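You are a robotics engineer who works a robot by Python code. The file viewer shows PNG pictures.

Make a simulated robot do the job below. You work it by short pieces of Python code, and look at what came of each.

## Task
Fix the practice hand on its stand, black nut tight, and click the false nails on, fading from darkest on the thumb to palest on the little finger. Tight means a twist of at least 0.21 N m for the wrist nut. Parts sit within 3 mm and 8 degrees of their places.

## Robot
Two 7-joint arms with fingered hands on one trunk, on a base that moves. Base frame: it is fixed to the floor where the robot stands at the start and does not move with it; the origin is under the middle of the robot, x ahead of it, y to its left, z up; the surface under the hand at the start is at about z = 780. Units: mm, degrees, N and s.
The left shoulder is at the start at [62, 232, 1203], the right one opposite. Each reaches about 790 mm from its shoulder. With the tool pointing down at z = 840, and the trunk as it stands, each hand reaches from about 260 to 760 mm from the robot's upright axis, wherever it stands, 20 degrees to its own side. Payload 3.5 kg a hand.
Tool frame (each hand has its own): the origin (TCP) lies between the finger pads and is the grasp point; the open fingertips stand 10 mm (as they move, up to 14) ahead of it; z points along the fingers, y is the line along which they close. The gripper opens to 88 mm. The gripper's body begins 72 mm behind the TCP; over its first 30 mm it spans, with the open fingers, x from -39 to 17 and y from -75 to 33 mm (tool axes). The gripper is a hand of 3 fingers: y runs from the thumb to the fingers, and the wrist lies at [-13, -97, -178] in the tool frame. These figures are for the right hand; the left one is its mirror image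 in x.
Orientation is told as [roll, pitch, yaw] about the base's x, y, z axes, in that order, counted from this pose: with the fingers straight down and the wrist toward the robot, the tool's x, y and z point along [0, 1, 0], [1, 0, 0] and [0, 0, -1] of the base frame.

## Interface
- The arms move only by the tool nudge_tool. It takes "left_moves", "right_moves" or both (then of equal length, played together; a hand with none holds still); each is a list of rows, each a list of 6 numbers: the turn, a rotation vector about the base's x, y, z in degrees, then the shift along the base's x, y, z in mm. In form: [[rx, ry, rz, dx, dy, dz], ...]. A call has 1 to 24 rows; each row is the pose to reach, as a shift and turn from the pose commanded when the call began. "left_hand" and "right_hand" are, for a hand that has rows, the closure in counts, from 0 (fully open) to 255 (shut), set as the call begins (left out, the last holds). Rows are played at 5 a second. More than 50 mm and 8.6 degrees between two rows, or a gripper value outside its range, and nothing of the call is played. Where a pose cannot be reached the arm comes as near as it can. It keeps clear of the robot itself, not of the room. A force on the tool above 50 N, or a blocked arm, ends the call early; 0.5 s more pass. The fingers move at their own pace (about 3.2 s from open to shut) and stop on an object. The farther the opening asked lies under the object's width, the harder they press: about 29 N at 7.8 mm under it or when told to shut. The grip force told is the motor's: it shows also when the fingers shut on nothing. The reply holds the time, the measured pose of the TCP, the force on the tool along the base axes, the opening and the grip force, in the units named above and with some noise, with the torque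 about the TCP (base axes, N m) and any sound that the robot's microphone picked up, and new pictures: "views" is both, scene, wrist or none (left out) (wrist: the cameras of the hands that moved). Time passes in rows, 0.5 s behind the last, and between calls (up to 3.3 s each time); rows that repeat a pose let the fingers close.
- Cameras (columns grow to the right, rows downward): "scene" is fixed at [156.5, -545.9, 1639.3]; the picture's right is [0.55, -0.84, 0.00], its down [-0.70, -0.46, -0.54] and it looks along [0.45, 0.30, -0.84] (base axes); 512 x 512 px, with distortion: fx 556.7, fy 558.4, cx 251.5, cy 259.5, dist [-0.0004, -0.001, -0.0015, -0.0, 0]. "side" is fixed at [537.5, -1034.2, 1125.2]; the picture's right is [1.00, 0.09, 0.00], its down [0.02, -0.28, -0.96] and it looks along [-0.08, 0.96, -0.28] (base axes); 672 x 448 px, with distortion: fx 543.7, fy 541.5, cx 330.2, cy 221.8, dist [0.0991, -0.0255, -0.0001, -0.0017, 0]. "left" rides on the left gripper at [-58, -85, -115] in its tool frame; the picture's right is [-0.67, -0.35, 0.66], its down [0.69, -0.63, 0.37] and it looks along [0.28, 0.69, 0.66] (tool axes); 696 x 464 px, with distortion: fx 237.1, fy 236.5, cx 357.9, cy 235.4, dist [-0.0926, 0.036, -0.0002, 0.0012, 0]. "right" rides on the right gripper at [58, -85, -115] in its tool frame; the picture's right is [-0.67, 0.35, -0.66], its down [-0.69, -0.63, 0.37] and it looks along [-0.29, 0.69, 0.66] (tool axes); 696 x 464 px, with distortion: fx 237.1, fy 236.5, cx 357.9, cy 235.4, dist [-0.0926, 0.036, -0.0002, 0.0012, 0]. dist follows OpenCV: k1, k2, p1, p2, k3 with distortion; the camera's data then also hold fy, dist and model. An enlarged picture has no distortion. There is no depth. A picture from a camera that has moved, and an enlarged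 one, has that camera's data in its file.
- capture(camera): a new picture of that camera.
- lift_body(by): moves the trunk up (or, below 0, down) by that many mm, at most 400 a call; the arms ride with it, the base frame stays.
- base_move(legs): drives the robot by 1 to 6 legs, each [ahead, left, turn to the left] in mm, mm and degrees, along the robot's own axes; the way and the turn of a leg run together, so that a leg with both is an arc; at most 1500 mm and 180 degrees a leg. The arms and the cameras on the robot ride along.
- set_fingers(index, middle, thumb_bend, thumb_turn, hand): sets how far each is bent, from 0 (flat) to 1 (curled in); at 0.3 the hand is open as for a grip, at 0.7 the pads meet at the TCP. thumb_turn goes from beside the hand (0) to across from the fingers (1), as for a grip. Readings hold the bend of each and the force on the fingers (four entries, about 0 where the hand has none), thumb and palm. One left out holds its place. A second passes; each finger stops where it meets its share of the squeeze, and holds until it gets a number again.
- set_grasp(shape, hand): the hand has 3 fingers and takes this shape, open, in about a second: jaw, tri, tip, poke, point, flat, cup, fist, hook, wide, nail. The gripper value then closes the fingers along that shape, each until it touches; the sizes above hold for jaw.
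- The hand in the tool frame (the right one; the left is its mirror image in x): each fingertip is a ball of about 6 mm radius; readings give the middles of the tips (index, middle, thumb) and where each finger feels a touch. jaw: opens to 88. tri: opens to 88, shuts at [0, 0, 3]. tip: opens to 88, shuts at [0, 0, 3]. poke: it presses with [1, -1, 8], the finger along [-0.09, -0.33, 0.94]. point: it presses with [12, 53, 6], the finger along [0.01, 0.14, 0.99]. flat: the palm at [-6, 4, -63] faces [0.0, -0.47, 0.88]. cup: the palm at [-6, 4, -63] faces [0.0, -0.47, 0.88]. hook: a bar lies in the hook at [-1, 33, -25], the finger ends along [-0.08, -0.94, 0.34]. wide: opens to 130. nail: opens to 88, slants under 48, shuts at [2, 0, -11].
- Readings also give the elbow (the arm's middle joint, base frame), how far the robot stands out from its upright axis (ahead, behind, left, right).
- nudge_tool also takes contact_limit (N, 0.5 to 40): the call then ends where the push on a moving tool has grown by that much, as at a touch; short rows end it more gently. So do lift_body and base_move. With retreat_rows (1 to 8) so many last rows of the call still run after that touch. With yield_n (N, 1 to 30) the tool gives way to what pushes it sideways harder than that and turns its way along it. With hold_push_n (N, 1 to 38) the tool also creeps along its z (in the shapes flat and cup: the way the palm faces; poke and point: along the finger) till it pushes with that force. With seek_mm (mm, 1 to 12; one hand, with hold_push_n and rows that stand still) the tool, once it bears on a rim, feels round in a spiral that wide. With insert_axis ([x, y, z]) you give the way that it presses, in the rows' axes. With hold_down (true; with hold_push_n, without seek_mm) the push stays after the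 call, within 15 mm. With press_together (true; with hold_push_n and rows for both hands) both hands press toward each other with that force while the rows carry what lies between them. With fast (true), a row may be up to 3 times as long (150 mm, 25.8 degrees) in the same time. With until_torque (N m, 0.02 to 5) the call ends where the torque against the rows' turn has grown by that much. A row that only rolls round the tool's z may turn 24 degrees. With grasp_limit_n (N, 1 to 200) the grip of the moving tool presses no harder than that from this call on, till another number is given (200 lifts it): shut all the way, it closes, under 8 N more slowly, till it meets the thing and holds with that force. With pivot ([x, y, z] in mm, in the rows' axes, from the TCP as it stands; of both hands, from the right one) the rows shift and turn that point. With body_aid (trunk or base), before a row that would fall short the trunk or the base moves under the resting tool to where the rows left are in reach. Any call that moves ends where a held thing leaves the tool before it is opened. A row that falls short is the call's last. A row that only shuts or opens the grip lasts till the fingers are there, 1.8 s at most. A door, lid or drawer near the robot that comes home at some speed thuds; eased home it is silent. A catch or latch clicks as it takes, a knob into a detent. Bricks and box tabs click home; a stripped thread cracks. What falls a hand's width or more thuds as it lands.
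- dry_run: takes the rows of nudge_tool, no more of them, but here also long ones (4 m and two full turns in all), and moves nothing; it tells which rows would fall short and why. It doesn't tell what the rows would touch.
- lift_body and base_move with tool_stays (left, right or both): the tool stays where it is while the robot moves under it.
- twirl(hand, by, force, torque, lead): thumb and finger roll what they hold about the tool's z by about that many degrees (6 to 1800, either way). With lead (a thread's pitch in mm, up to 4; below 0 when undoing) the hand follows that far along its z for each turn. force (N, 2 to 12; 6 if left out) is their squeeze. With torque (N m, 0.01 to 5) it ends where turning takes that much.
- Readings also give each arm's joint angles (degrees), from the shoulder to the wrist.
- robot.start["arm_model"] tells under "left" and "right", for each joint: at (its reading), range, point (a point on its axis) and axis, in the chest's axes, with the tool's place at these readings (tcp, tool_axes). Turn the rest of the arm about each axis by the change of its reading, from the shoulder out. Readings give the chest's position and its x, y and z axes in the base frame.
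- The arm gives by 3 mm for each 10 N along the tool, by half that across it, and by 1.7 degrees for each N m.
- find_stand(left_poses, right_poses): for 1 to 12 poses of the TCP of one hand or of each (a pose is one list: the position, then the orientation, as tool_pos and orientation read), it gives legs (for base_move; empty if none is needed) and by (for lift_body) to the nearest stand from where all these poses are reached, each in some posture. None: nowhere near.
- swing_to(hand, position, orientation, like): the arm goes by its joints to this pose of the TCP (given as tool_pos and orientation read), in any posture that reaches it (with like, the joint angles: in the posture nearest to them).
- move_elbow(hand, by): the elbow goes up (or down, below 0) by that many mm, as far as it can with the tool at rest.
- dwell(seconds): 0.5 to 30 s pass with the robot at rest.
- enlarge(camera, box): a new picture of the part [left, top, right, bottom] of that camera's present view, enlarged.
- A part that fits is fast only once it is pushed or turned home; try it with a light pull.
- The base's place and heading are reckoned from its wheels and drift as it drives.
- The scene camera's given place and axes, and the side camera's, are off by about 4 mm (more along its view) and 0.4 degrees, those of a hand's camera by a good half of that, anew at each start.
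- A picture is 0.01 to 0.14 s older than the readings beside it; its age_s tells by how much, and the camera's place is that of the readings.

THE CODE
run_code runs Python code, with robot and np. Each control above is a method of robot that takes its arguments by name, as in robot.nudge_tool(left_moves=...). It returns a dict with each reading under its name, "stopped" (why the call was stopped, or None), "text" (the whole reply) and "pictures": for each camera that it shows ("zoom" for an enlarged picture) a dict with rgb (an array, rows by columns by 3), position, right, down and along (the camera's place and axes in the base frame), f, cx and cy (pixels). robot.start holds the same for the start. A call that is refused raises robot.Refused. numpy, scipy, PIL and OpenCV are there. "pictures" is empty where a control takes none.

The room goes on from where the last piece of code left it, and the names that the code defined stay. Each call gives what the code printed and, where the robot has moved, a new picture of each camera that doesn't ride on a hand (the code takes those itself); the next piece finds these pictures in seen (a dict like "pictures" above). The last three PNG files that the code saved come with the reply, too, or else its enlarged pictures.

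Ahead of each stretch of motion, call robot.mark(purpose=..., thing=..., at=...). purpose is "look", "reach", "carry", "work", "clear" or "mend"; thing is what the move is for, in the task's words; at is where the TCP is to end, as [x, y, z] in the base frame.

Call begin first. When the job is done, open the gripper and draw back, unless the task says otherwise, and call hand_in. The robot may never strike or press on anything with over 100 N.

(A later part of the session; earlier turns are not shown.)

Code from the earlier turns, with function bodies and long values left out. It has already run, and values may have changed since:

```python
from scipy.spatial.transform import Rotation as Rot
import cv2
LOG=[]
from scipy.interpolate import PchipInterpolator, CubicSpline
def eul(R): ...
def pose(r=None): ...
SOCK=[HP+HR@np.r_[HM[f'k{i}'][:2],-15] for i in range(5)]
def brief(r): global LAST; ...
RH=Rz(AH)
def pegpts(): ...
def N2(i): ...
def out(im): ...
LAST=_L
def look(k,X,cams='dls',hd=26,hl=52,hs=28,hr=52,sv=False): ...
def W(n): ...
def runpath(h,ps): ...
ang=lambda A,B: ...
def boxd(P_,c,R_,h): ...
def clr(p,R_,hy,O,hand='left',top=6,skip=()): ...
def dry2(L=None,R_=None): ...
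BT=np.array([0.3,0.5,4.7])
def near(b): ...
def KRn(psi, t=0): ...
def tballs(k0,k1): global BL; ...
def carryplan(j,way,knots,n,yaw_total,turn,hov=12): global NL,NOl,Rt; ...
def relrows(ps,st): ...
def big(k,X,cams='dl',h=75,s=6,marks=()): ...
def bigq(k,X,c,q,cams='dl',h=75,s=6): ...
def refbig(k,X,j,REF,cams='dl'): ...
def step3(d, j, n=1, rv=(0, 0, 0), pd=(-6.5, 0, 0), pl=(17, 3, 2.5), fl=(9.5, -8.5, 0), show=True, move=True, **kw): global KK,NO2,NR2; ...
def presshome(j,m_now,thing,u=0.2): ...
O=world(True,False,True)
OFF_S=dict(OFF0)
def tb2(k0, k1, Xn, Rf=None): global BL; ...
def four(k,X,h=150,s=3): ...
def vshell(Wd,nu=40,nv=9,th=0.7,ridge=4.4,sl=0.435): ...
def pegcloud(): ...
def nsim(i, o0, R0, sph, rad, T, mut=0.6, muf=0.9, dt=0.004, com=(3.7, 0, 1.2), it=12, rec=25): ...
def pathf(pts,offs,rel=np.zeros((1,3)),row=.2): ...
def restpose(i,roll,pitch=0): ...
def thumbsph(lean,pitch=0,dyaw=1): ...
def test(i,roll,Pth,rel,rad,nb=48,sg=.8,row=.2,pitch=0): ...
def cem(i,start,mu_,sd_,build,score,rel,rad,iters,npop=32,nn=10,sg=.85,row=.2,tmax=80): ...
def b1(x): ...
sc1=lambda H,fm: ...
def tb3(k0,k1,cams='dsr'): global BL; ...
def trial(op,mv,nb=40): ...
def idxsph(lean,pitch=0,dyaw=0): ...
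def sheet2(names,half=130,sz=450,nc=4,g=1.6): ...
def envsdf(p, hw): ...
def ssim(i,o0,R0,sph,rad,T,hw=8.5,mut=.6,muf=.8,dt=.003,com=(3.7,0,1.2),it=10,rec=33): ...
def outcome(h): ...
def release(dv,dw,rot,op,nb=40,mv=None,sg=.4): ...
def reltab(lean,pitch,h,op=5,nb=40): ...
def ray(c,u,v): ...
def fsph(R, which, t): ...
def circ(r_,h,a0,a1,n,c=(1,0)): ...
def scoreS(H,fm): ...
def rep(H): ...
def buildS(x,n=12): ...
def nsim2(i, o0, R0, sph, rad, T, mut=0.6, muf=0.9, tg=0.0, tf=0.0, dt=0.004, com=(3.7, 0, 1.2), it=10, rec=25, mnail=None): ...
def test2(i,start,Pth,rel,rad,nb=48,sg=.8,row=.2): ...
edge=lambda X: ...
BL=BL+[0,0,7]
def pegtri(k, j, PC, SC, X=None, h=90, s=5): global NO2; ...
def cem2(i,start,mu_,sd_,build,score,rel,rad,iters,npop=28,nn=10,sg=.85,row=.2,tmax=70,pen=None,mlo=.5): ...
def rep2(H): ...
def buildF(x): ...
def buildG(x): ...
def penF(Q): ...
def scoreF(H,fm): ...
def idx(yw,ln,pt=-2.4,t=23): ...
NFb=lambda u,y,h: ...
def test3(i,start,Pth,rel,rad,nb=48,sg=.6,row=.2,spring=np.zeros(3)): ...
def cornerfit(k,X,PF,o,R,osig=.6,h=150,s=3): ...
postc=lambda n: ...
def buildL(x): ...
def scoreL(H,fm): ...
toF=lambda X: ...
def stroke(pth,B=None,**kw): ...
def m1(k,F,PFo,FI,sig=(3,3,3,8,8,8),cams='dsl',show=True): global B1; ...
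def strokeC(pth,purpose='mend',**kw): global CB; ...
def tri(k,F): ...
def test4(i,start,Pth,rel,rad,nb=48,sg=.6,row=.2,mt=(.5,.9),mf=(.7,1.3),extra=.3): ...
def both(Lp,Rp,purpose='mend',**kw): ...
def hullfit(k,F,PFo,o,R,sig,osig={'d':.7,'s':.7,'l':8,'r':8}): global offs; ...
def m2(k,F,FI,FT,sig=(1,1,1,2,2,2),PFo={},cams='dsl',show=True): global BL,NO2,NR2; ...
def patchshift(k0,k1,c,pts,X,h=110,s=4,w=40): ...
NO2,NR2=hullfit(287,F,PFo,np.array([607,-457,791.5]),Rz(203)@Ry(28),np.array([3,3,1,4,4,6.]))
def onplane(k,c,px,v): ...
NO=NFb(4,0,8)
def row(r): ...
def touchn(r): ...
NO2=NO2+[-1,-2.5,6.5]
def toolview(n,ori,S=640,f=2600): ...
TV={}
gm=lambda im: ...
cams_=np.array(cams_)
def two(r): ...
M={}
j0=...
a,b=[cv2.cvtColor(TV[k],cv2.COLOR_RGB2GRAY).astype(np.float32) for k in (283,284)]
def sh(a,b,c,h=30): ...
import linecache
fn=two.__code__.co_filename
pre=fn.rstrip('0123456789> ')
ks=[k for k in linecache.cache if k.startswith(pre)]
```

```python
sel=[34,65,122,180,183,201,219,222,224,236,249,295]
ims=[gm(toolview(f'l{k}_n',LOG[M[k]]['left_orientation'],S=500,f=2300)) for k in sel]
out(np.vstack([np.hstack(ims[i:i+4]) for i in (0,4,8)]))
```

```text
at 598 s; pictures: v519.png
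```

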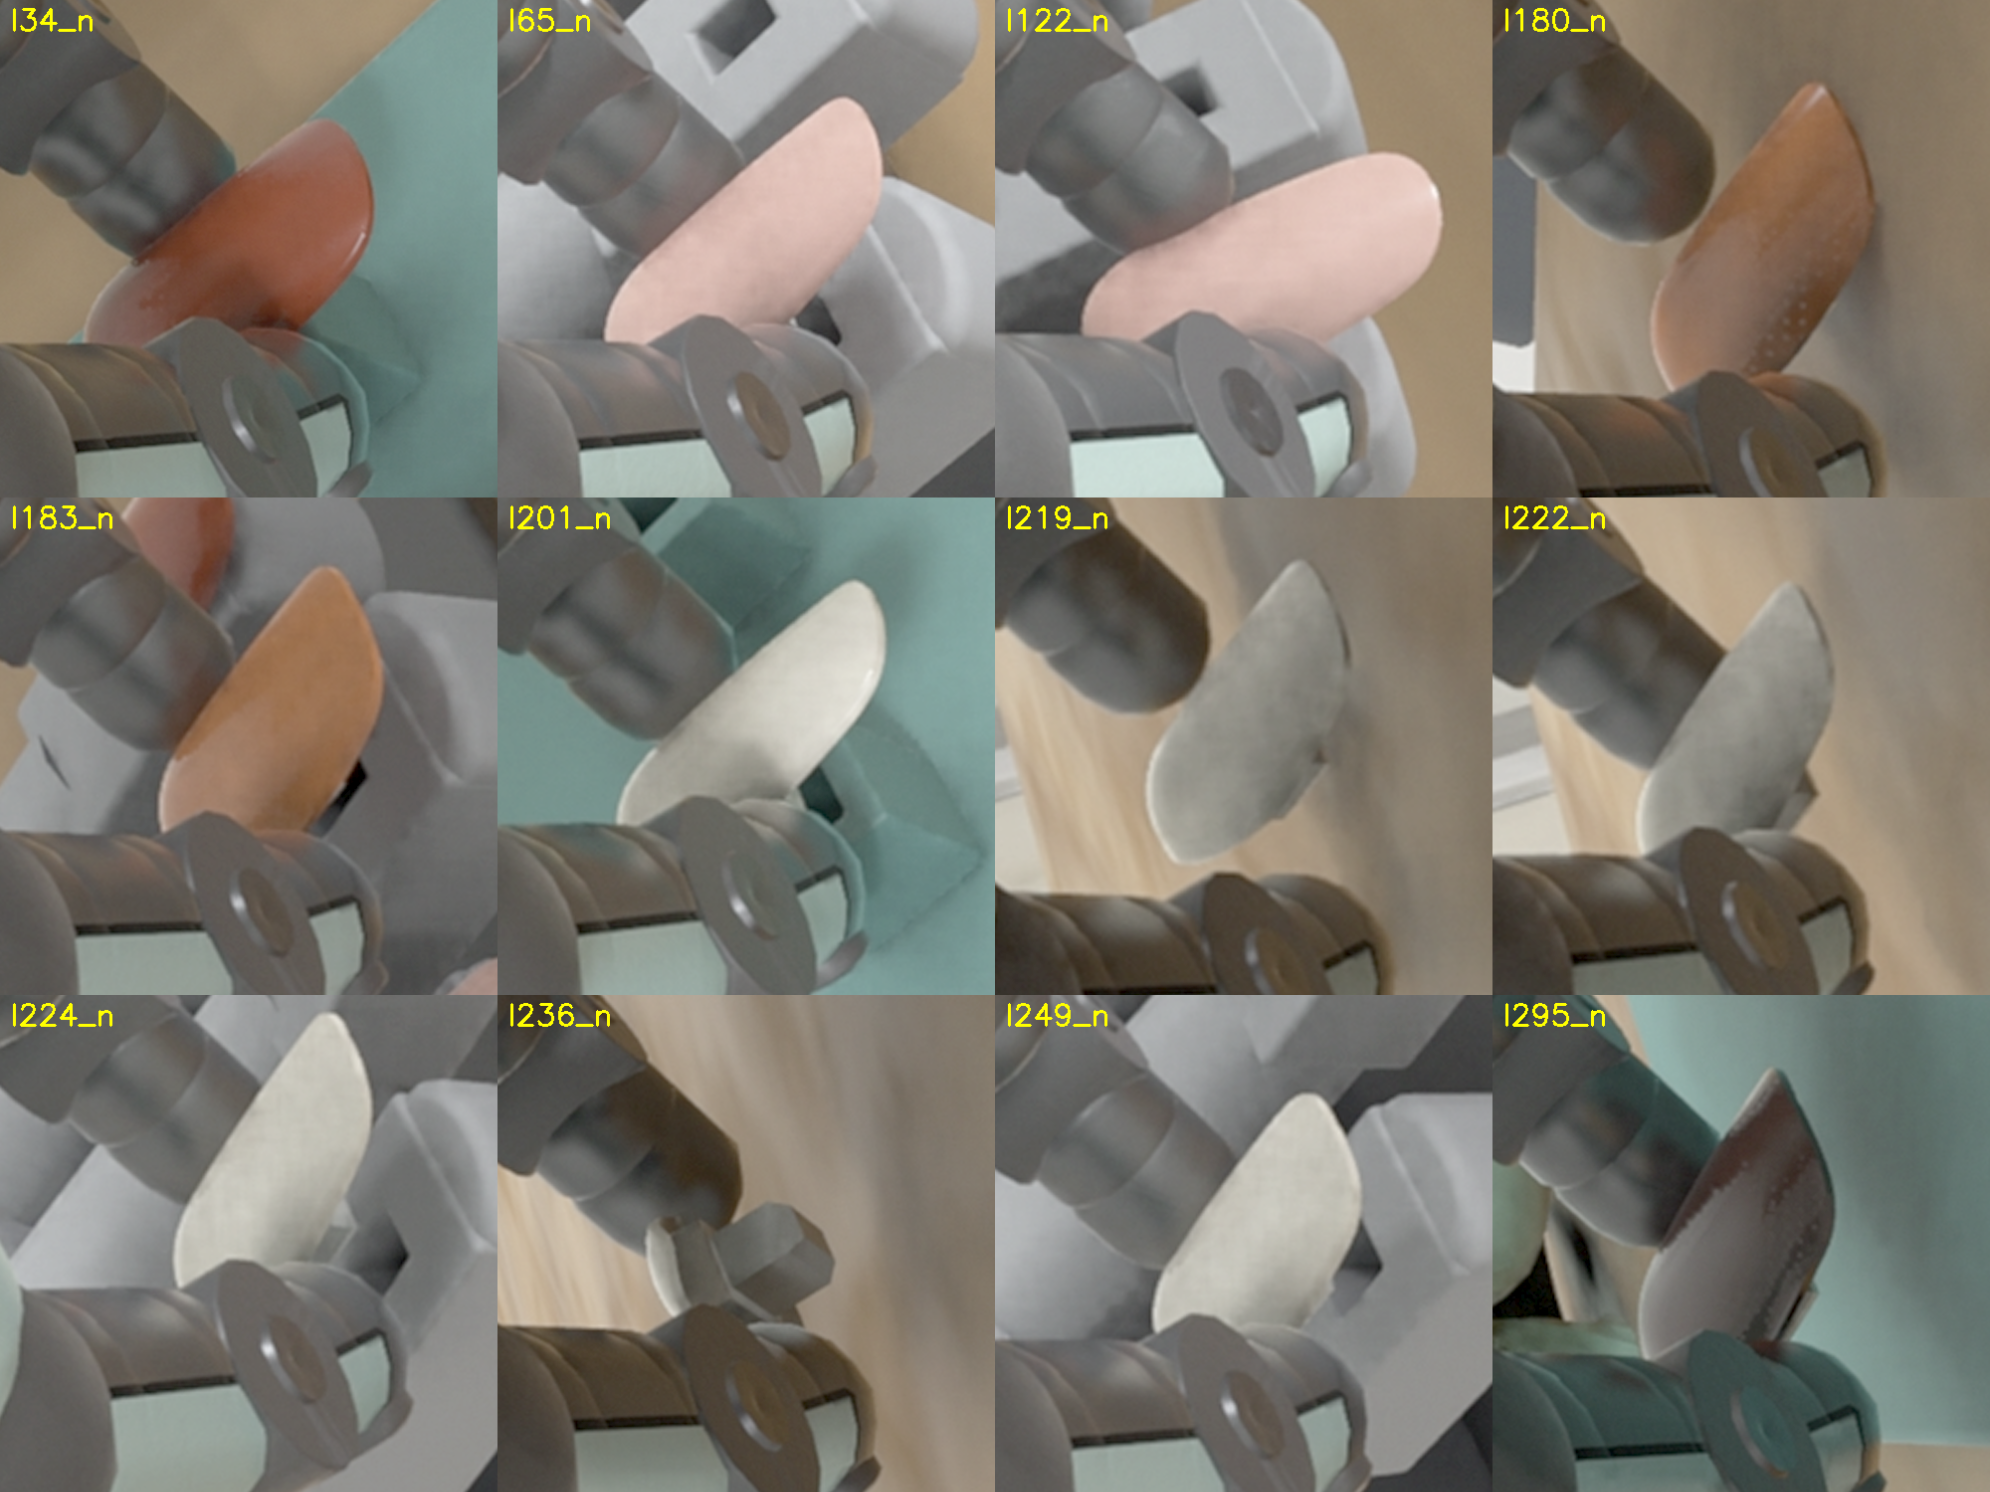

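```python
print({k:[np.round(x,1) for x in v] for k,v in O.items()})
BROWNBOX=O.pop('brown',None)
p,R=pose(LAST);NL=R.T@NR2;NOl=(NO2-BL.mean(0))@R+BT;Rt=RH@NL.T;print('target',eul(Rt),ang(R,Rt))
o0=p+R@NOl;print(o0,NO2)
rvt=Rot.from_matrix(Rt@R.T).as_rotvec()
n=11;t=np.arange(1,n+1)/n;e=3*t*t-2*t**3
ps=[]
for a in e:
    R_=Rot.from_rotvec(rvt*a*.42).as_matrix()@R;ps.append((o0+a*np.array([-20,7,1.])-R_@NOl,R_))
for p_,R_ in ps:
    nn=p_+(NOl+np.r_[N2(2),pegpts()]@NL.T)@R_.T
    print((p_+R_@NOl).round(1),clr(p_,R_,12,O,top=2),'nail',min((round(boxd(nn,*b).min(),1),n_) for n_,b in O.items()))
print(runpath('left',ps));print(dry2(ps))
```

```text
{'post0': [array([ 498.2, -483.7,  791.9]), array([[-0.3,  1. ,  0. ],
       [-1. , -0.3, -0. ],
       [-0. ,  0. ,  1. ]]), array([6.4, 5. , 6.7])], 'post1': [array([ 530.7, -494.1,  791.9]), array([[-0.3,  1. ,  0. ],
       [-1. , -0.3, -0. ],
       [-0. ,  0. ,  1. ]]), array([6.4, 5. , 6.7])], 'post2': [array([ 563.1, -504.6,  791.9]), array([[-0.3,  1. ,  0. ],
       [-1. , -0.3, -0. ],
       [-0. ,  0. ,  1. ]]), array([6.4, 5. , 6.7])], 'post3': [array([ 595.5, -515. ,  791.9]), array([[-0.3,  1. ,  0. ],
       [-1. , -0.3, -0. ],
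       [-0. ,  0. ,  1. ]]), array([6.4, 5. , 6.7])], 'post4': [array([ 627.9, -525.4,  791.9]), array([[-0.3,  1. ,  0. ],
       [-1. , -0.3, -0. ],
       [-0. ,  0. ,  1. ]]), array([6.4, 5. , 6.7])], 'tray': [array([ 569.8, -483.6,  781.6]), array([[-0.3,  1. ,  0. ],
       [-1. , -0.3, -0. ],
       [-0. ,  0. ,  1. ]]), array([52. , 82. ,  3.6])], 'table': [array([ 738.5, -325.9,  758. ]), array([[ 1. ,  0.3,  0. ],
       [-0.3,  1. , -0. ],
       [-0. ,  0. ,  1. ]]), array([ 400, 1000,   20])], 'f0': [array([ 521. , -319.4,  836.3]), array([[-0.9, -0.3,  0. ],
       [ 0.3, -0.9,  0. ],
       [ 0. ,  0. ,  1. ]]), array([34.8,  8.5,  8. ])], 'cap0': [array([ 486.1, -307.9,  836.3]), array([[-0.9, -0.3,  0. ],
       [ 0.3, -0.9,  0. ],
       [ 0. ,  0. ,  1. ]]), array([2.5, 5.5, 7.7])], 'f1': [array([ 475.3, -266.5,  836.3]), array([[-0.9, -0.3,  0. ],
       [ 0.3, -0.9,  0. ],
       [ 0. ,  0. ,  1. ]]), array([34.8,  8.5,  8. ])], 'cap1': [array([ 440.4, -255. ,  836.3]), array([[-0.9, -0.3,  0. ],
       [ 0.3, -0.9,  0. ],
       [ 0. ,  0. ,  1. ]]), array([2.5, 5.5, 7.7])], 'f2': [array([ 474.1, -238.1,  836.3]), array([[-0.9, -0.3,  0. ],
       [ 0.3, -0.9,  0. ],
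       [ 0. ,  0. ,  1. ]]), array([34.8,  8.5,  8. ])], 'cap2': [array([ 439.2, -226.6,  836.3]), array([[-0.9, -0.3,  0. ],
       [ 0.3, -0.9,  0. ],
       [ 0. ,  0. ,  1. ]]), array([2.5, 5.5, 7.7])], 'f3': [array([ 490.1, -215.1,  836.3]), array([[-0.9, -0.3,  0. ],
       [ 0.3, -0.9,  0. ],
       [ 0. ,  0. ,  1. ]]), array([34.8,  8.5,  8. ])], 'cap3': [array([ 455.2, -203.6,  836.3]), array([[-0.9, -0.3,  0. ],
       [ 0.3, -0.9,  0. ],
       [ 0. ,  0. ,  1. ]]), array([2.5, 5.5, 7.7])], 'f4': [array([ 518.3, -196.4,  836.3]), array([[-0.9, -0.3,  0. ],
       [ 0.3, -0.9,  0. ],
       [ 0. ,  0. ,  1. ]]), array([34.8,  8.5,  8. ])], 'cap4': [array([ 483.4, -184.9,  836.3]), array([[-0.9, -0.3,  0. ],
       [ 0.3, -0.9,  0. ],
       [ 0. ,  0. ,  1. ]]), array([2.5, 5.5, 7.7])], 'phand': [array([ 560., -258.,  835.]), array([[-0.9, -0.3,  0. ],
       [ 0.3, -0.9,  0. ],
       [ 0. ,  0. ,  1. ]]), array([55, 48, 22])], 'nut': [array([ 627., -274.,  828.]), array([[-0.9, -0.3,  0. ],
       [ 0.3, -0.9,  0. ],
       [ 0. ,  0. ,  1. ]]), array([26, 26, 55])], 'base': [array([ 556., -280.,  782.]), array([[-0.9, -0.3,  0. ],
       [ 0.3, -0.9,  0. ],
       [ 0. ,  0. ,  1. ]]), array([98, 62,  5])], 'sign': [array([ 790.6, -150.1,  900. ]), array([[ 1. ,  0.3,  0. ],
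       [-0.3,  1. , -0. ],
       [-0. ,  0. ,  1. ]]), array([ 40, 215, 130])], 'red': [array([ 446.7, -257.1,  846.8]), array([[-0.9, -0.3,  0. ],
       [ 0.3, -0.9,  0. ],
       [ 0. ,  0. ,  1. ]]), array([13.6,  6.8,  2.5])], 'orange': [array([ 445.5, -228.7,  846.8]), array([[-0.9, -0.3,  0. ],
       [ 0.3, -0.9,  0. ],
       [ 0. ,  0. ,  1. ]]), array([13.6,  6.8,  2.5])], 'pink': [array([ 461.6, -205.7,  846.8]), array([[-0.9, -0.3,  0. ],
       [ 0.3, -0.9,  0. ],
       [ 0. ,  0. ,  1. ]]), array([13.6,  6.8,  2.5])], 'white': [array([ 488.6, -186.6,  847.3]), array([[-0.9, -0.3,  0. ],
       [ 0.3, -0.9,  0. ],
       [ 0. ,  0. ,  1. ]]), array([14.,  7.,  2.])], 'brown': [array([ 601.8, -458.7,  789.6]), array([[-1. ,  0.3,  0. ],
       [-0.3, -1. ,  0. ],
       [ 0. ,  0. ,  1. ]]), array([12.5,  7.9,  4.5])]}
target [  22.44   -4.86 -113.46] 48.89598143999424
[ 609.   -459.82  800.72] [ 607.37 -457.62  797.3 ]
[ 608.5 -459.7  800.7] [(8.8, 'tnail', 'tray'), (10.0, 'inail', 'tray')] nail (np.float64(9.1), 'tray')
[ 607.3 -459.2  800.8] [(8.9, 'tnail', 'tray'), (10.0, 'inail', 'tray')] nail (np.float64(9.1), 'tray')
[ 605.3 -458.5  800.9] [(9.0, 'tnail', 'tray'), (10.0, 'inail', 'tray')] nail (np.float64(9.2), 'tray')
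[ 603.  -457.7  801. ] [(9.1, 'tnail', 'tray'), (10.0, 'inail', 'tray')] nail (np.float64(9.3), 'tray')
[ 600.4 -456.8  801.2] [(9.2, 'tnail', 'tray'), (10.1, 'inail', 'tray')] nail (np.float64(9.4), 'tray')
[ 597.6 -455.8  801.3] [(9.3, 'tnail', 'tray'), (10.1, 'inail', 'tray')] nail (np.float64(9.6), 'tray')
[ 595.  -454.9  801.4] [(9.4, 'tnail', 'tray'), (10.2, 'inail', 'tray')] nail (np.float64(9.7), 'tray')
[ 592.7 -454.1  801.5] [(9.4, 'tnail', 'tray'), (10.3, 'inail', 'tray')] nail (np.float64(9.8), 'tray')
[ 590.7 -453.4  801.6] [(9.5, 'tnail', 'tray'), (10.4, 'inail', 'tray')] nail (np.float64(9.9), 'tray')
[ 589.5 -453.   801.7] [(9.5, 'tnail', 'tray'), (10.4, 'inail', 'tray')] nail (np.float64(10.0), 'tray')
[ 589.  -452.8  801.7] [(9.5, 'tnail', 'tray'), (10.5, 'inail', 'tray')] nail (np.float64(10.0), 'tray')
err 0 minmg 30 endmg 45 zw 929 q [ 46.  22. -58.  73.  33. -39. -12.] elb [ 364. -102. 1018.] wr [ 487. -354.  954.]
every row is in reach
at 598 s; pictures: scene, side
```

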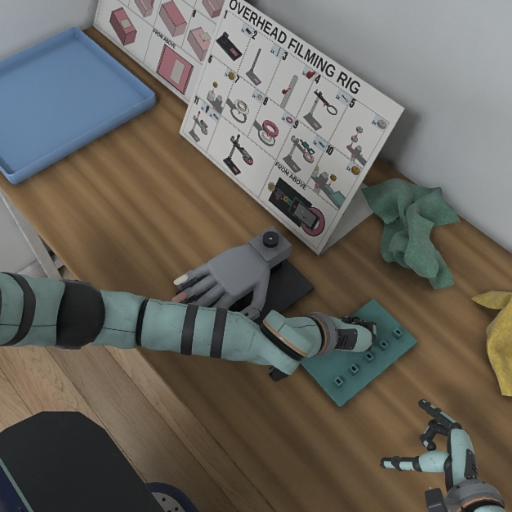

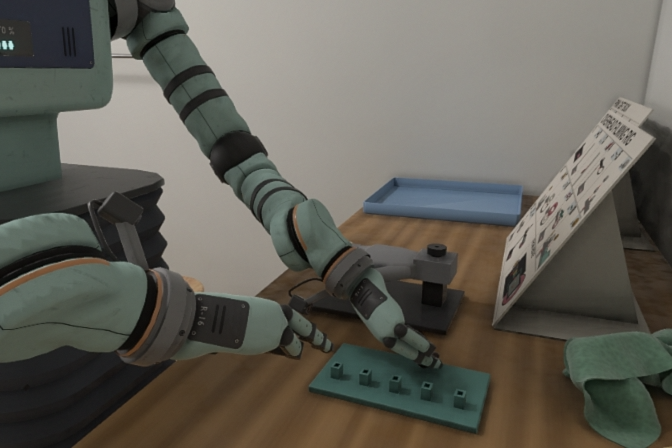

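```python
ps=[]
for a,t_ in zip(e,t):
    R_=Rot.from_rotvec(rvt*a*.42).as_matrix()@R;ps.append((o0+a*np.array([-20,7,0.])+[0,0,3.5*min(1,t_*1.6)]-R_@NOl,R_))
robot.mark(purpose='carry',thing='darkest (brown) false nail',at=ps[-1][0].round(1).tolist())
r=robot.nudge_tool(left_moves=relrows(ps,(p,R)));brief(r);touchn(r)
NO=NO+[-20,7,9]
look(296,NO,'dlsr',hd=34);four(296,NO)
TV[296]=toolview('l296_n',r['left_orientation'],S=500,f=2600)
out(cv2.resize(np.hstack([gm(TV[295]),gm(TV[296])]),None,fx=1.8,fy=1.8,interpolation=cv2.INTER_CUBIC))
```

```text
t: 600.7 | tool_pos: [586.2, -450.8, 809.4] | orientation: [38.3, -0.1, -90.8] | wrist_force: [-0.2, 0.6, -0.1] | ft_torque: [-0.02, -0.01, -0.01] | finger_gap: 13.4 | gripper_force: 1.4 | finger forces: [0.9, 0.1, 0.1, 0.1, 0.9, 0.1] | fingertips: [[0.6, 13.3, 2.7], [6.8, -3.0, -41.2], [0.4, -13.3, 2.7]] | touch: [[-1.6, 7.7, 4.2], -, [-0.9, -7.9, 2.9]] | joint angles: [44.6, 21.8, -56.4, 75.0, 33.3, -40.0, -12.5]
n index -1.17 n thumb -0.78 diff -0.4
at 601 s; pictures: scene, side, v520.png, v521.png
```

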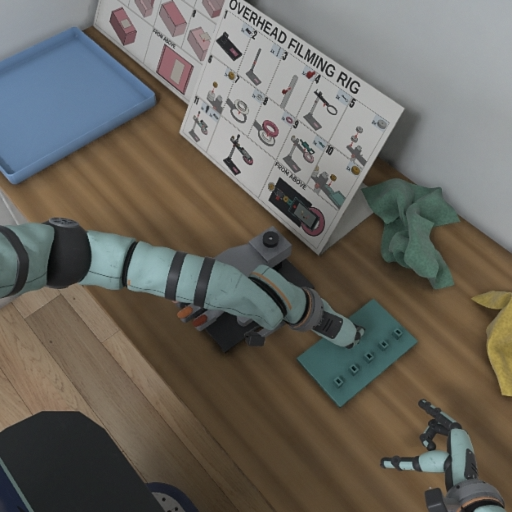

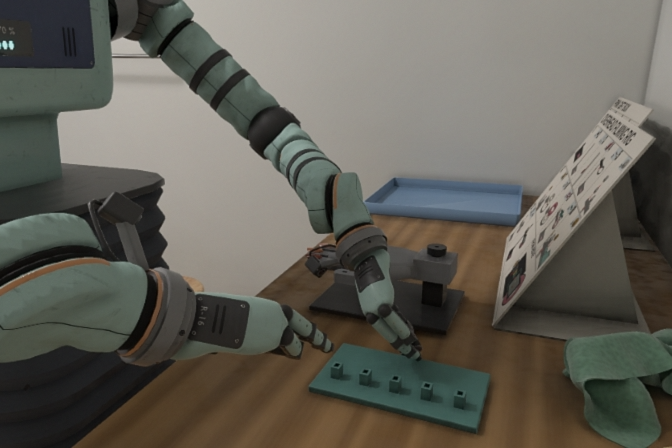

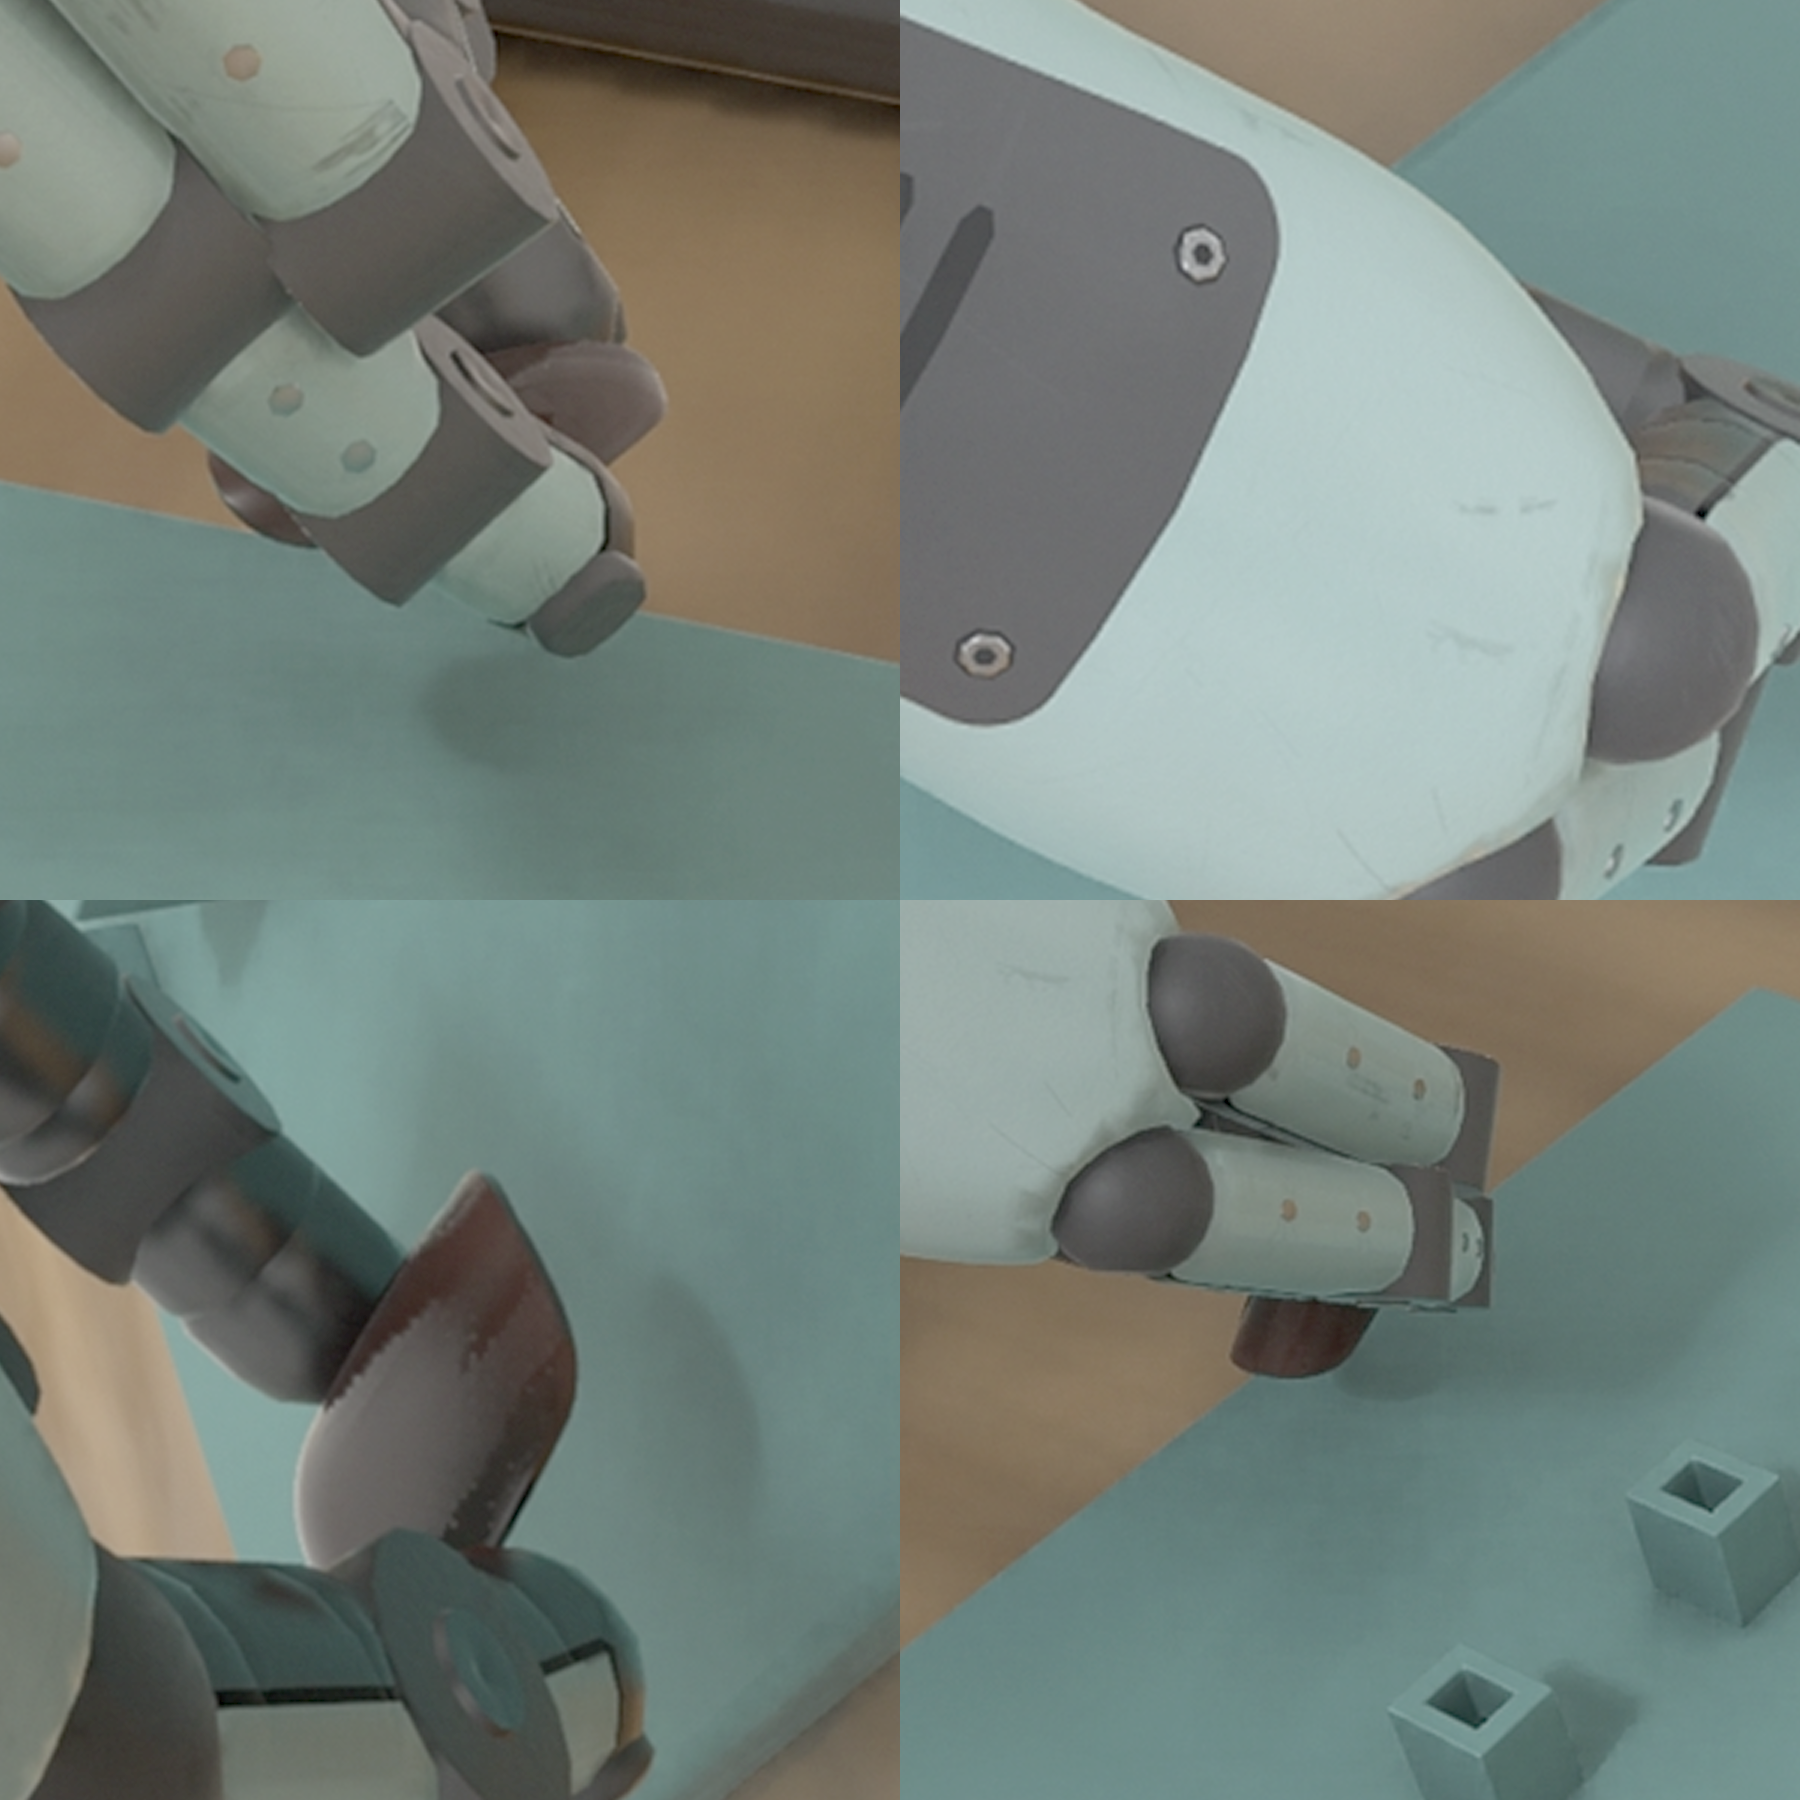

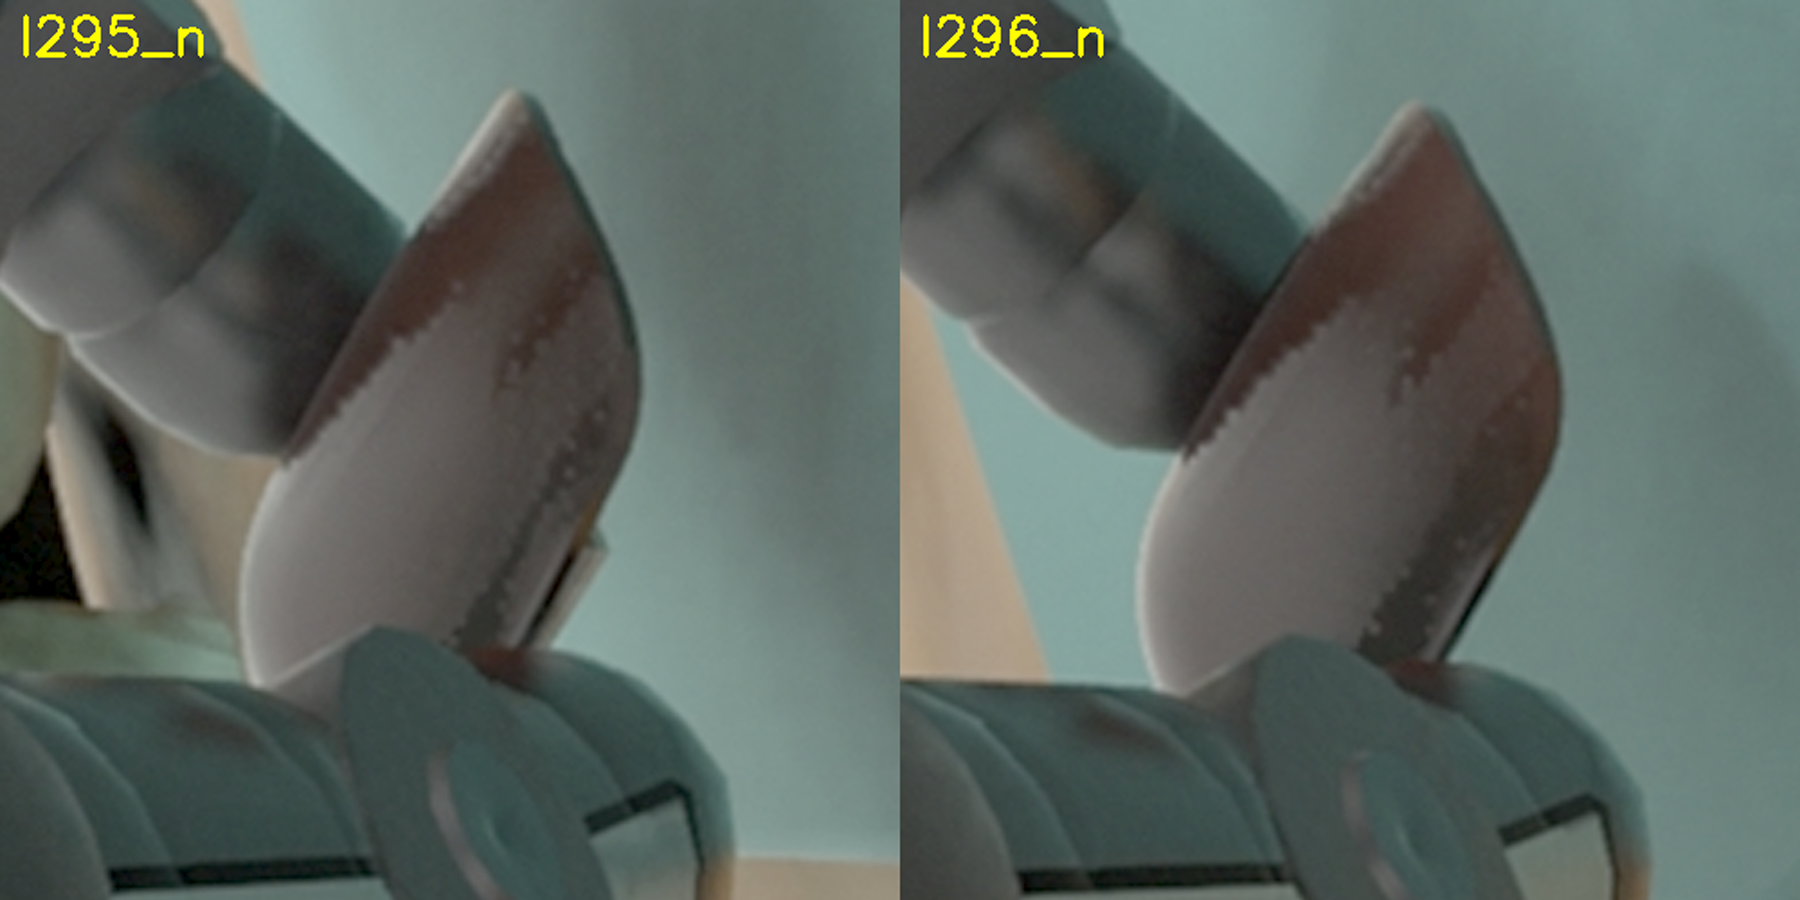

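```python
p,R=pose(LAST);NO2=NO2+[-20,7,3.5];NR2=R@NL
F={'d':[(210,455),(213,480),(232,512),(270,538),(310,548),(500,350),(550,343),(600,342),(635,352),(660,378),(666,405),(655,428),(620,455)],
'l':[(478,1171),(455,1190),(430,1225),(405,1265),(365,1335),(325,1405),(302,1455),(295,1505),(302,1555),(500,1195),(540,1265),(568,1325),(577,1370),(568,1420),(540,1480),(510,1535)],
'r':[(1245,1305),(1231,1350),(1245,1370),(1290,1379),(1335,1368),(1360,1340),(1375,1312)]}
FI={'d':[(565,433),(600,458),(625,495),(635,535),(495,623)],'l':[(400,1248),(315,1402),(275,1397),(240,1375)]}
FT={'l':[(500,1548),(550,1560),(600,1598),(635,1648),(646,1700)],'d':[(622,305),(627,338)]}
m2(296,F,FI,FT,sig=(3,3,3,6,6,6),cams='dlr')
print('nail in tool',(R.T@NR2).round(3));print(eul(RH@(R.T@NR2).T))
```

```text
cost 17.8 {'d296_n': array([1.9, 0.7]), 'l296_n': array([-24.5,  10.6]), 'r296_n': array([ -2.5, -25.8])}
nail [ 15.97 -14.71  15.7 ] [ -0.91  16.54 -13.27] (np.float64(5.76), np.float64(1.14)) (np.float64(6.44), np.float64(0.22))
balls rel (level frame) [[  4.38  12.87   8.15]
 [ -3.75 -11.75   7.  ]]
in nail [[  0.76  13.5    2.24]
 [ -1.08 -12.3    0.09]] 
read [[ -2.16  15.25   4.1 ]
 [ -3.7  -11.29   3.12]] 
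in tool [[ -2.48  11.68   5.74]
 [ -2.81 -14.24   6.98]]
nail in tool [[-0.93  0.04  0.37]
 [ 0.06  1.    0.04]
 [-0.37  0.06 -0.93]]
[  21.85   -2.09 -111.84]
at 601 s; pictures: v522.png
```

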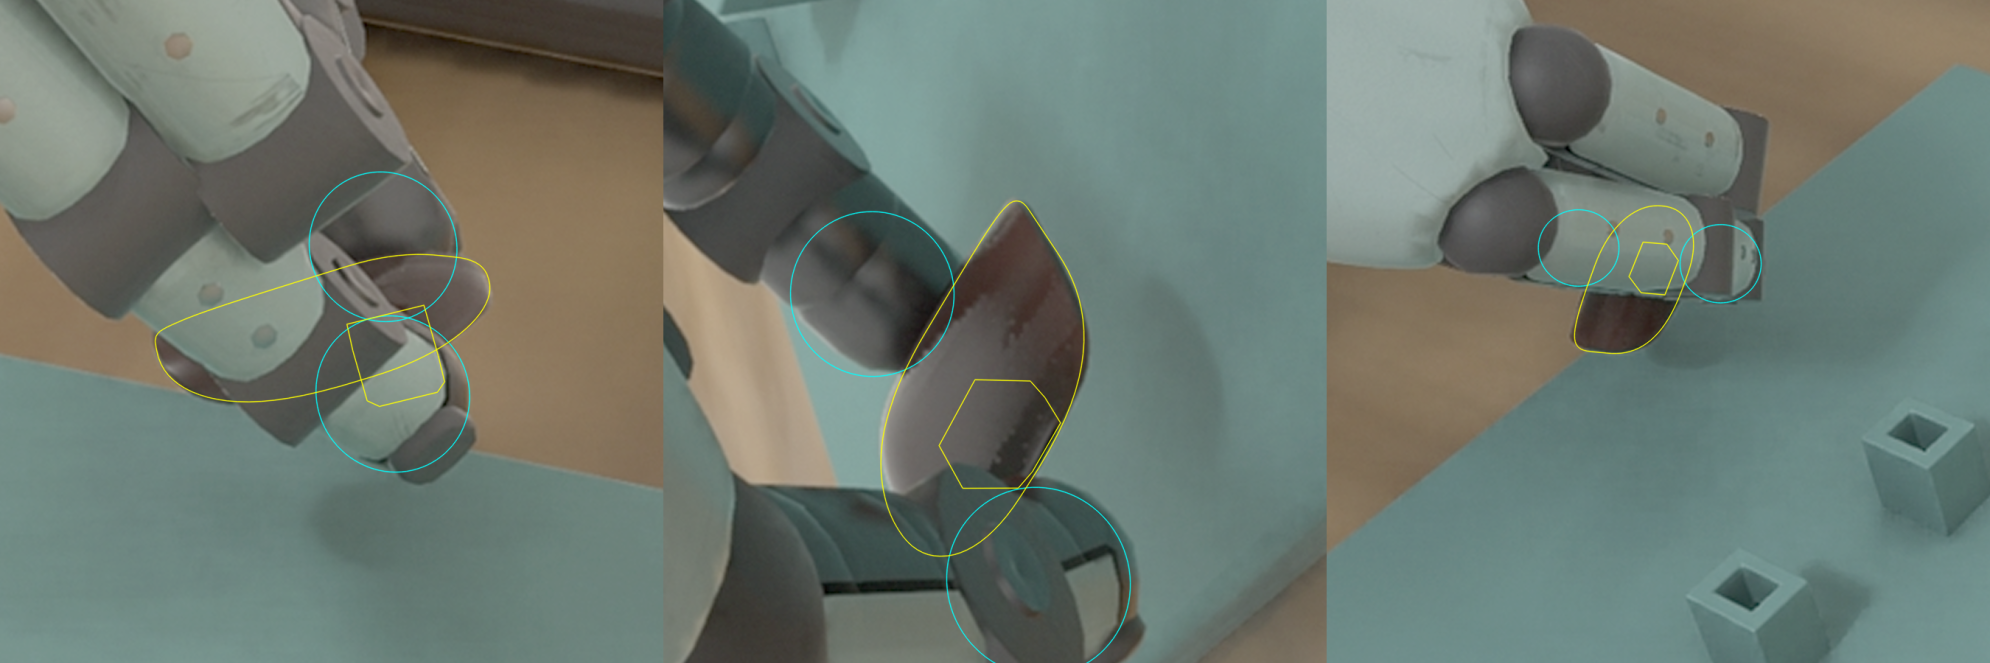

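```python
p,R=pose(LAST);NL=R.T@NR2;NOl=(NO2-BL.mean(0))@R+BT;Rt=RH@NL.T;o0=p+R@NOl
rvt=Rot.from_matrix(Rt@R.T).as_rotvec()
way=np.array([o0,o0+[-30,38,22],SOCK[0]+[32,-62,12],SOCK[0]+[10,-24,20],SOCK[0]+[0,0,15]]);s_=np.r_[0,np.cumsum(np.linalg.norm(np.diff(way,axis=0),axis=1))];print(s_)
fi=PchipInterpolator(s_/s_[-1],way)
n=24;t=np.arange(1,n+1)/n;v=np.minimum(1,np.minimum(np.arange(1,n+1)-.3,np.arange(n,0,-1)-.3)/7.5);e=np.cumsum(v)/v.sum()
ps=[]
for a in e:
    R_=Rot.from_rotvec(rvt*a).as_matrix()@R;ps.append((fi(a)-R_@NOl,R_))
q_=p
for p_,R_ in ps:
    nn=p_+(NOl+np.r_[N2(2),pegpts()]@NL.T)@R_.T
    print((p_+R_@NOl).round(1),np.linalg.norm(p_-q_).round(1),clr(p_,R_,12,O,top=3),'nail',min((round(boxd(nn,*b).min(),1),n_) for n_,b in O.items()));q_=p_
print(runpath('left',ps));print(dry2(ps));print(ps[-1][0],eul(Rt))
for j,tt in ((2,444.6),(4,542.7)):
    r_=[x for x in LOG if x['t']==tt][0];pp,RR=pose(r_);print(j,(pp+RR@BT-SOCK[j])@RH)
```

```text
[  0.    53.18 110.94 155.57 182.05]
[ 588.9 -450.   805.1] 1.0 [(12.8, 'tnail', 'tray'), (13.6, 'inail', 'tray'), (14.5, 't0', 'tray')] nail (np.float64(13.5), 'tray')
[ 587.5 -448.2  806. ] 2.5 [(14.0, 'tnail', 'tray'), (14.4, 'inail', 'tray'), (15.5, 't0', 'tray')] nail (np.float64(14.4), 'tray')
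[ 585.2 -445.4  807.5] 3.9 [(15.9, 'inail', 'tray'), (16.0, 'tnail', 'tray'), (17.0, 'i0', 'tray')] nail (np.float64(15.8), 'tray')
[ 582.2 -441.5  809.5] 5.3 [(17.9, 'inail', 'tray'), (19.0, 'tnail', 'tray'), (19.0, 'i0', 'tray')] nail (np.float64(17.9), 'tray')
[ 578.3 -436.7  812.2] 6.8 [(20.6, 'inail', 'tray'), (21.7, 'i0', 'tray'), (22.6, 't0', 'tray')] nail (np.float64(20.6), 'tray')
[ 573.7 -430.8  815.6] 8.2 [(23.9, 'inail', 'tray'), (25.0, 'i0', 'tray'), (27.1, 't0', 'tray')] nail (np.float64(23.9), 'tray')
[ 568.3 -423.9  819.6] 9.6 [(28.0, 'inail', 'tray'), (29.1, 'i0', 'tray'), (32.8, 't0', 'tray')] nail (np.float64(28.2), 'tray')
[ 562.3 -416.4  824.4] 10.8 [(32.7, 'inail', 'tray'), (33.8, 'i0', 'tray'), (38.9, 'tnail', 'table')] nail (np.float64(33.8), 'tray')
[ 556.5 -408.9  829.5] 10.8 [(37.8, 'inail', 'tray'), (38.0, 'tm', 'f0'), (39.0, 'i0', 'tray')] nail (np.float64(40.3), 'tray')
[ 550.7 -401.8  835.5] 11.0 [(35.5, 't1', 'f0'), (36.4, 'tj', 'f0'), (36.8, 'tm', 'f0')] nail (np.float64(47.7), 'tray')
[ 544.9 -394.8  841.9] 11.1 [(32.4, 't1', 'f0'), (32.4, 'tj', 'f0'), (33.3, 't0', 'f0')] nail (np.float64(49.0), 'f0')
[ 539.3 -387.7  848. ] 11.0 [(29.7, 'tj', 'f0'), (30.4, 't1', 'f0'), (30.7, 'tnail', 'f0')] nail (np.float64(43.3), 'f0')
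[ 533.7 -380.2  853.2] 10.6 [(26.2, 'tnail', 'f0'), (27.7, 't0', 'f0'), (28.1, 'tj', 'f0')] nail (np.float64(39.0), 'f0')
[ 528.2 -372.3  856.7] 10.3 [(22.1, 'tnail', 'f0'), (23.7, 't0', 'f0'), (26.5, 'tj', 'f0')] nail (np.float64(34.6), 'f0')
[ 522.7 -363.7  859.5] 10.6 [(17.9, 'tnail', 'f0'), (19.7, 't0', 'f0'), (25.5, 'tj', 'f0')] nail (np.float64(30.0), 'f0')
[ 517.1 -354.5  861.9] 11.0 [(13.5, 'tnail', 'f0'), (16.4, 't0', 'f0'), (25.8, 'tj', 'f0')] nail (np.float64(25.9), 'f0')
[ 511.9 -345.   863.6] 11.0 [(11.6, 'tnail', 'f0'), (14.6, 't0', 'f0'), (27.0, 'tj', 'f0')] nail (np.float64(21.8), 'f0')
[ 507.5 -336.5  864.3] 9.6 [(12.1, 'tnail', 'f0'), (14.3, 't0', 'f0'), (23.2, 'tnail', 'phand')] nail (np.float64(17.6), 'f0')
[ 504.1 -329.2  863.9] 8.0 [(11.6, 'tnail', 'f0'), (13.9, 't0', 'f0'), (17.4, 'tnail', 'phand')] nail (np.float64(14.4), 'f0')
[ 501.5 -323.1  862.8] 6.7 [(10.4, 'tnail', 'f0'), (12.3, 'tnail', 'phand'), (12.7, 't0', 'f0')] nail (np.float64(12.4), 'f0')
[ 499.6 -318.3  861.5] 5.4 [(8.1, 'tnail', 'phand'), (9.4, 'tnail', 'f0'), (9.9, 't0', 'phand')] nail (np.float64(11.2), 'f0')
[ 498.2 -314.7  860.4] 4.0 [(4.9, 'tnail', 'phand'), (6.8, 't0', 'phand'), (9.7, 'tnail', 'f0')] nail (np.float64(10.1), 'f0')
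[ 497.4 -312.5  859.6] 2.5 [(2.8, 'tnail', 'phand'), (4.9, 't0', 'phand'), (9.9, 't0', 'f0')] nail (np.float64(9.3), 'f0')
[ 497.  -311.5  859.3] 1.0 [(2.0, 'tnail', 'phand'), (4.0, 't0', 'phand'), (9.8, 't0', 'f0')] nail (np.float64(9.0), 'f0')
err 0 minmg 39 endmg 39 zw 957 q [ 47.  58. -65. 105.  92. -40. -48.] elb [ 374.   58. 1112.] wr [ 483. -195. 1031.]
every row is in reach
[ 495.36 -310.79  864.7 ] [  21.85   -2.09 -111.84]
2 [-2.26  0.95  6.97]
4 [-2.81  2.2   5.04]
at 601 s; pictures: scene, side
```

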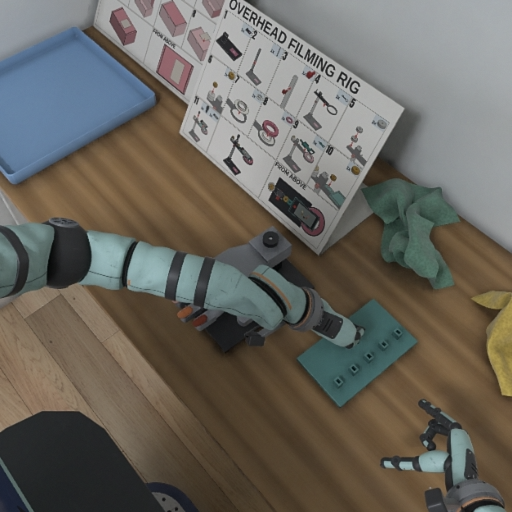

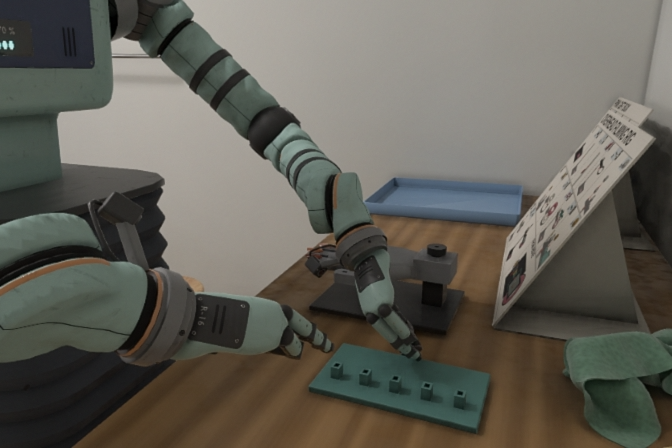

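```python
ps=[(p_+a*(RH@np.array([-1.2,1.0,0])),R_) for (p_,R_),a in zip(ps,e)]
robot.mark(purpose='carry',thing='darkest (brown) false nail, to the thumb',at=ps[-1][0].round(1).tolist())
r=robot.nudge_tool(left_moves=relrows(ps,(p,R)));brief(r);touchn(r);print(r['chest position'])
OFF0=dict(OFF_S);j=0;NO=SOCK[0]+RH@[3,0,8];p,R=pose();NO2=p+R@NOl;NR2=R@NL
look(297,NO,'dlsr',hd=24,hs=28,hl=60);four(297,NO)
XB=SOCK[0]+RH@[0,0,5];big(297,XB,'dl',75,6)
print((NO2-SOCK[0])@RH)
```

```text
t: 606.4 | tool_pos: [496.5, -312.1, 863.5] | orientation: [21.8, -2.4, -111.8] | wrist_force: [-0.2, -0.1, 0.3] | ft_torque: [0.0, -0.06, -0.03] | finger_gap: 13.4 | gripper_force: 0.9 | finger forces: [0.9, 0.0, 0.1, 0.1, 0.9, 0.0] | fingertips: [[0.6, 13.3, 2.7], [6.8, -3.0, -41.2], [0.4, -13.3, 2.7]] | touch: [[-0.5, 8.8, 4.1], -, [-0.4, -8.3, 3.3]] | joint angles: [47.8, 57.9, -66.6, 105.3, 92.7, -38.4, -47.9]
n index -0.67 n thumb -0.96 diff 0.29
[30.4, -318.4, 1221.6]
[-0.89  0.67 13.76]
at 606 s; pictures: scene, side, v523.png, v524.png
```

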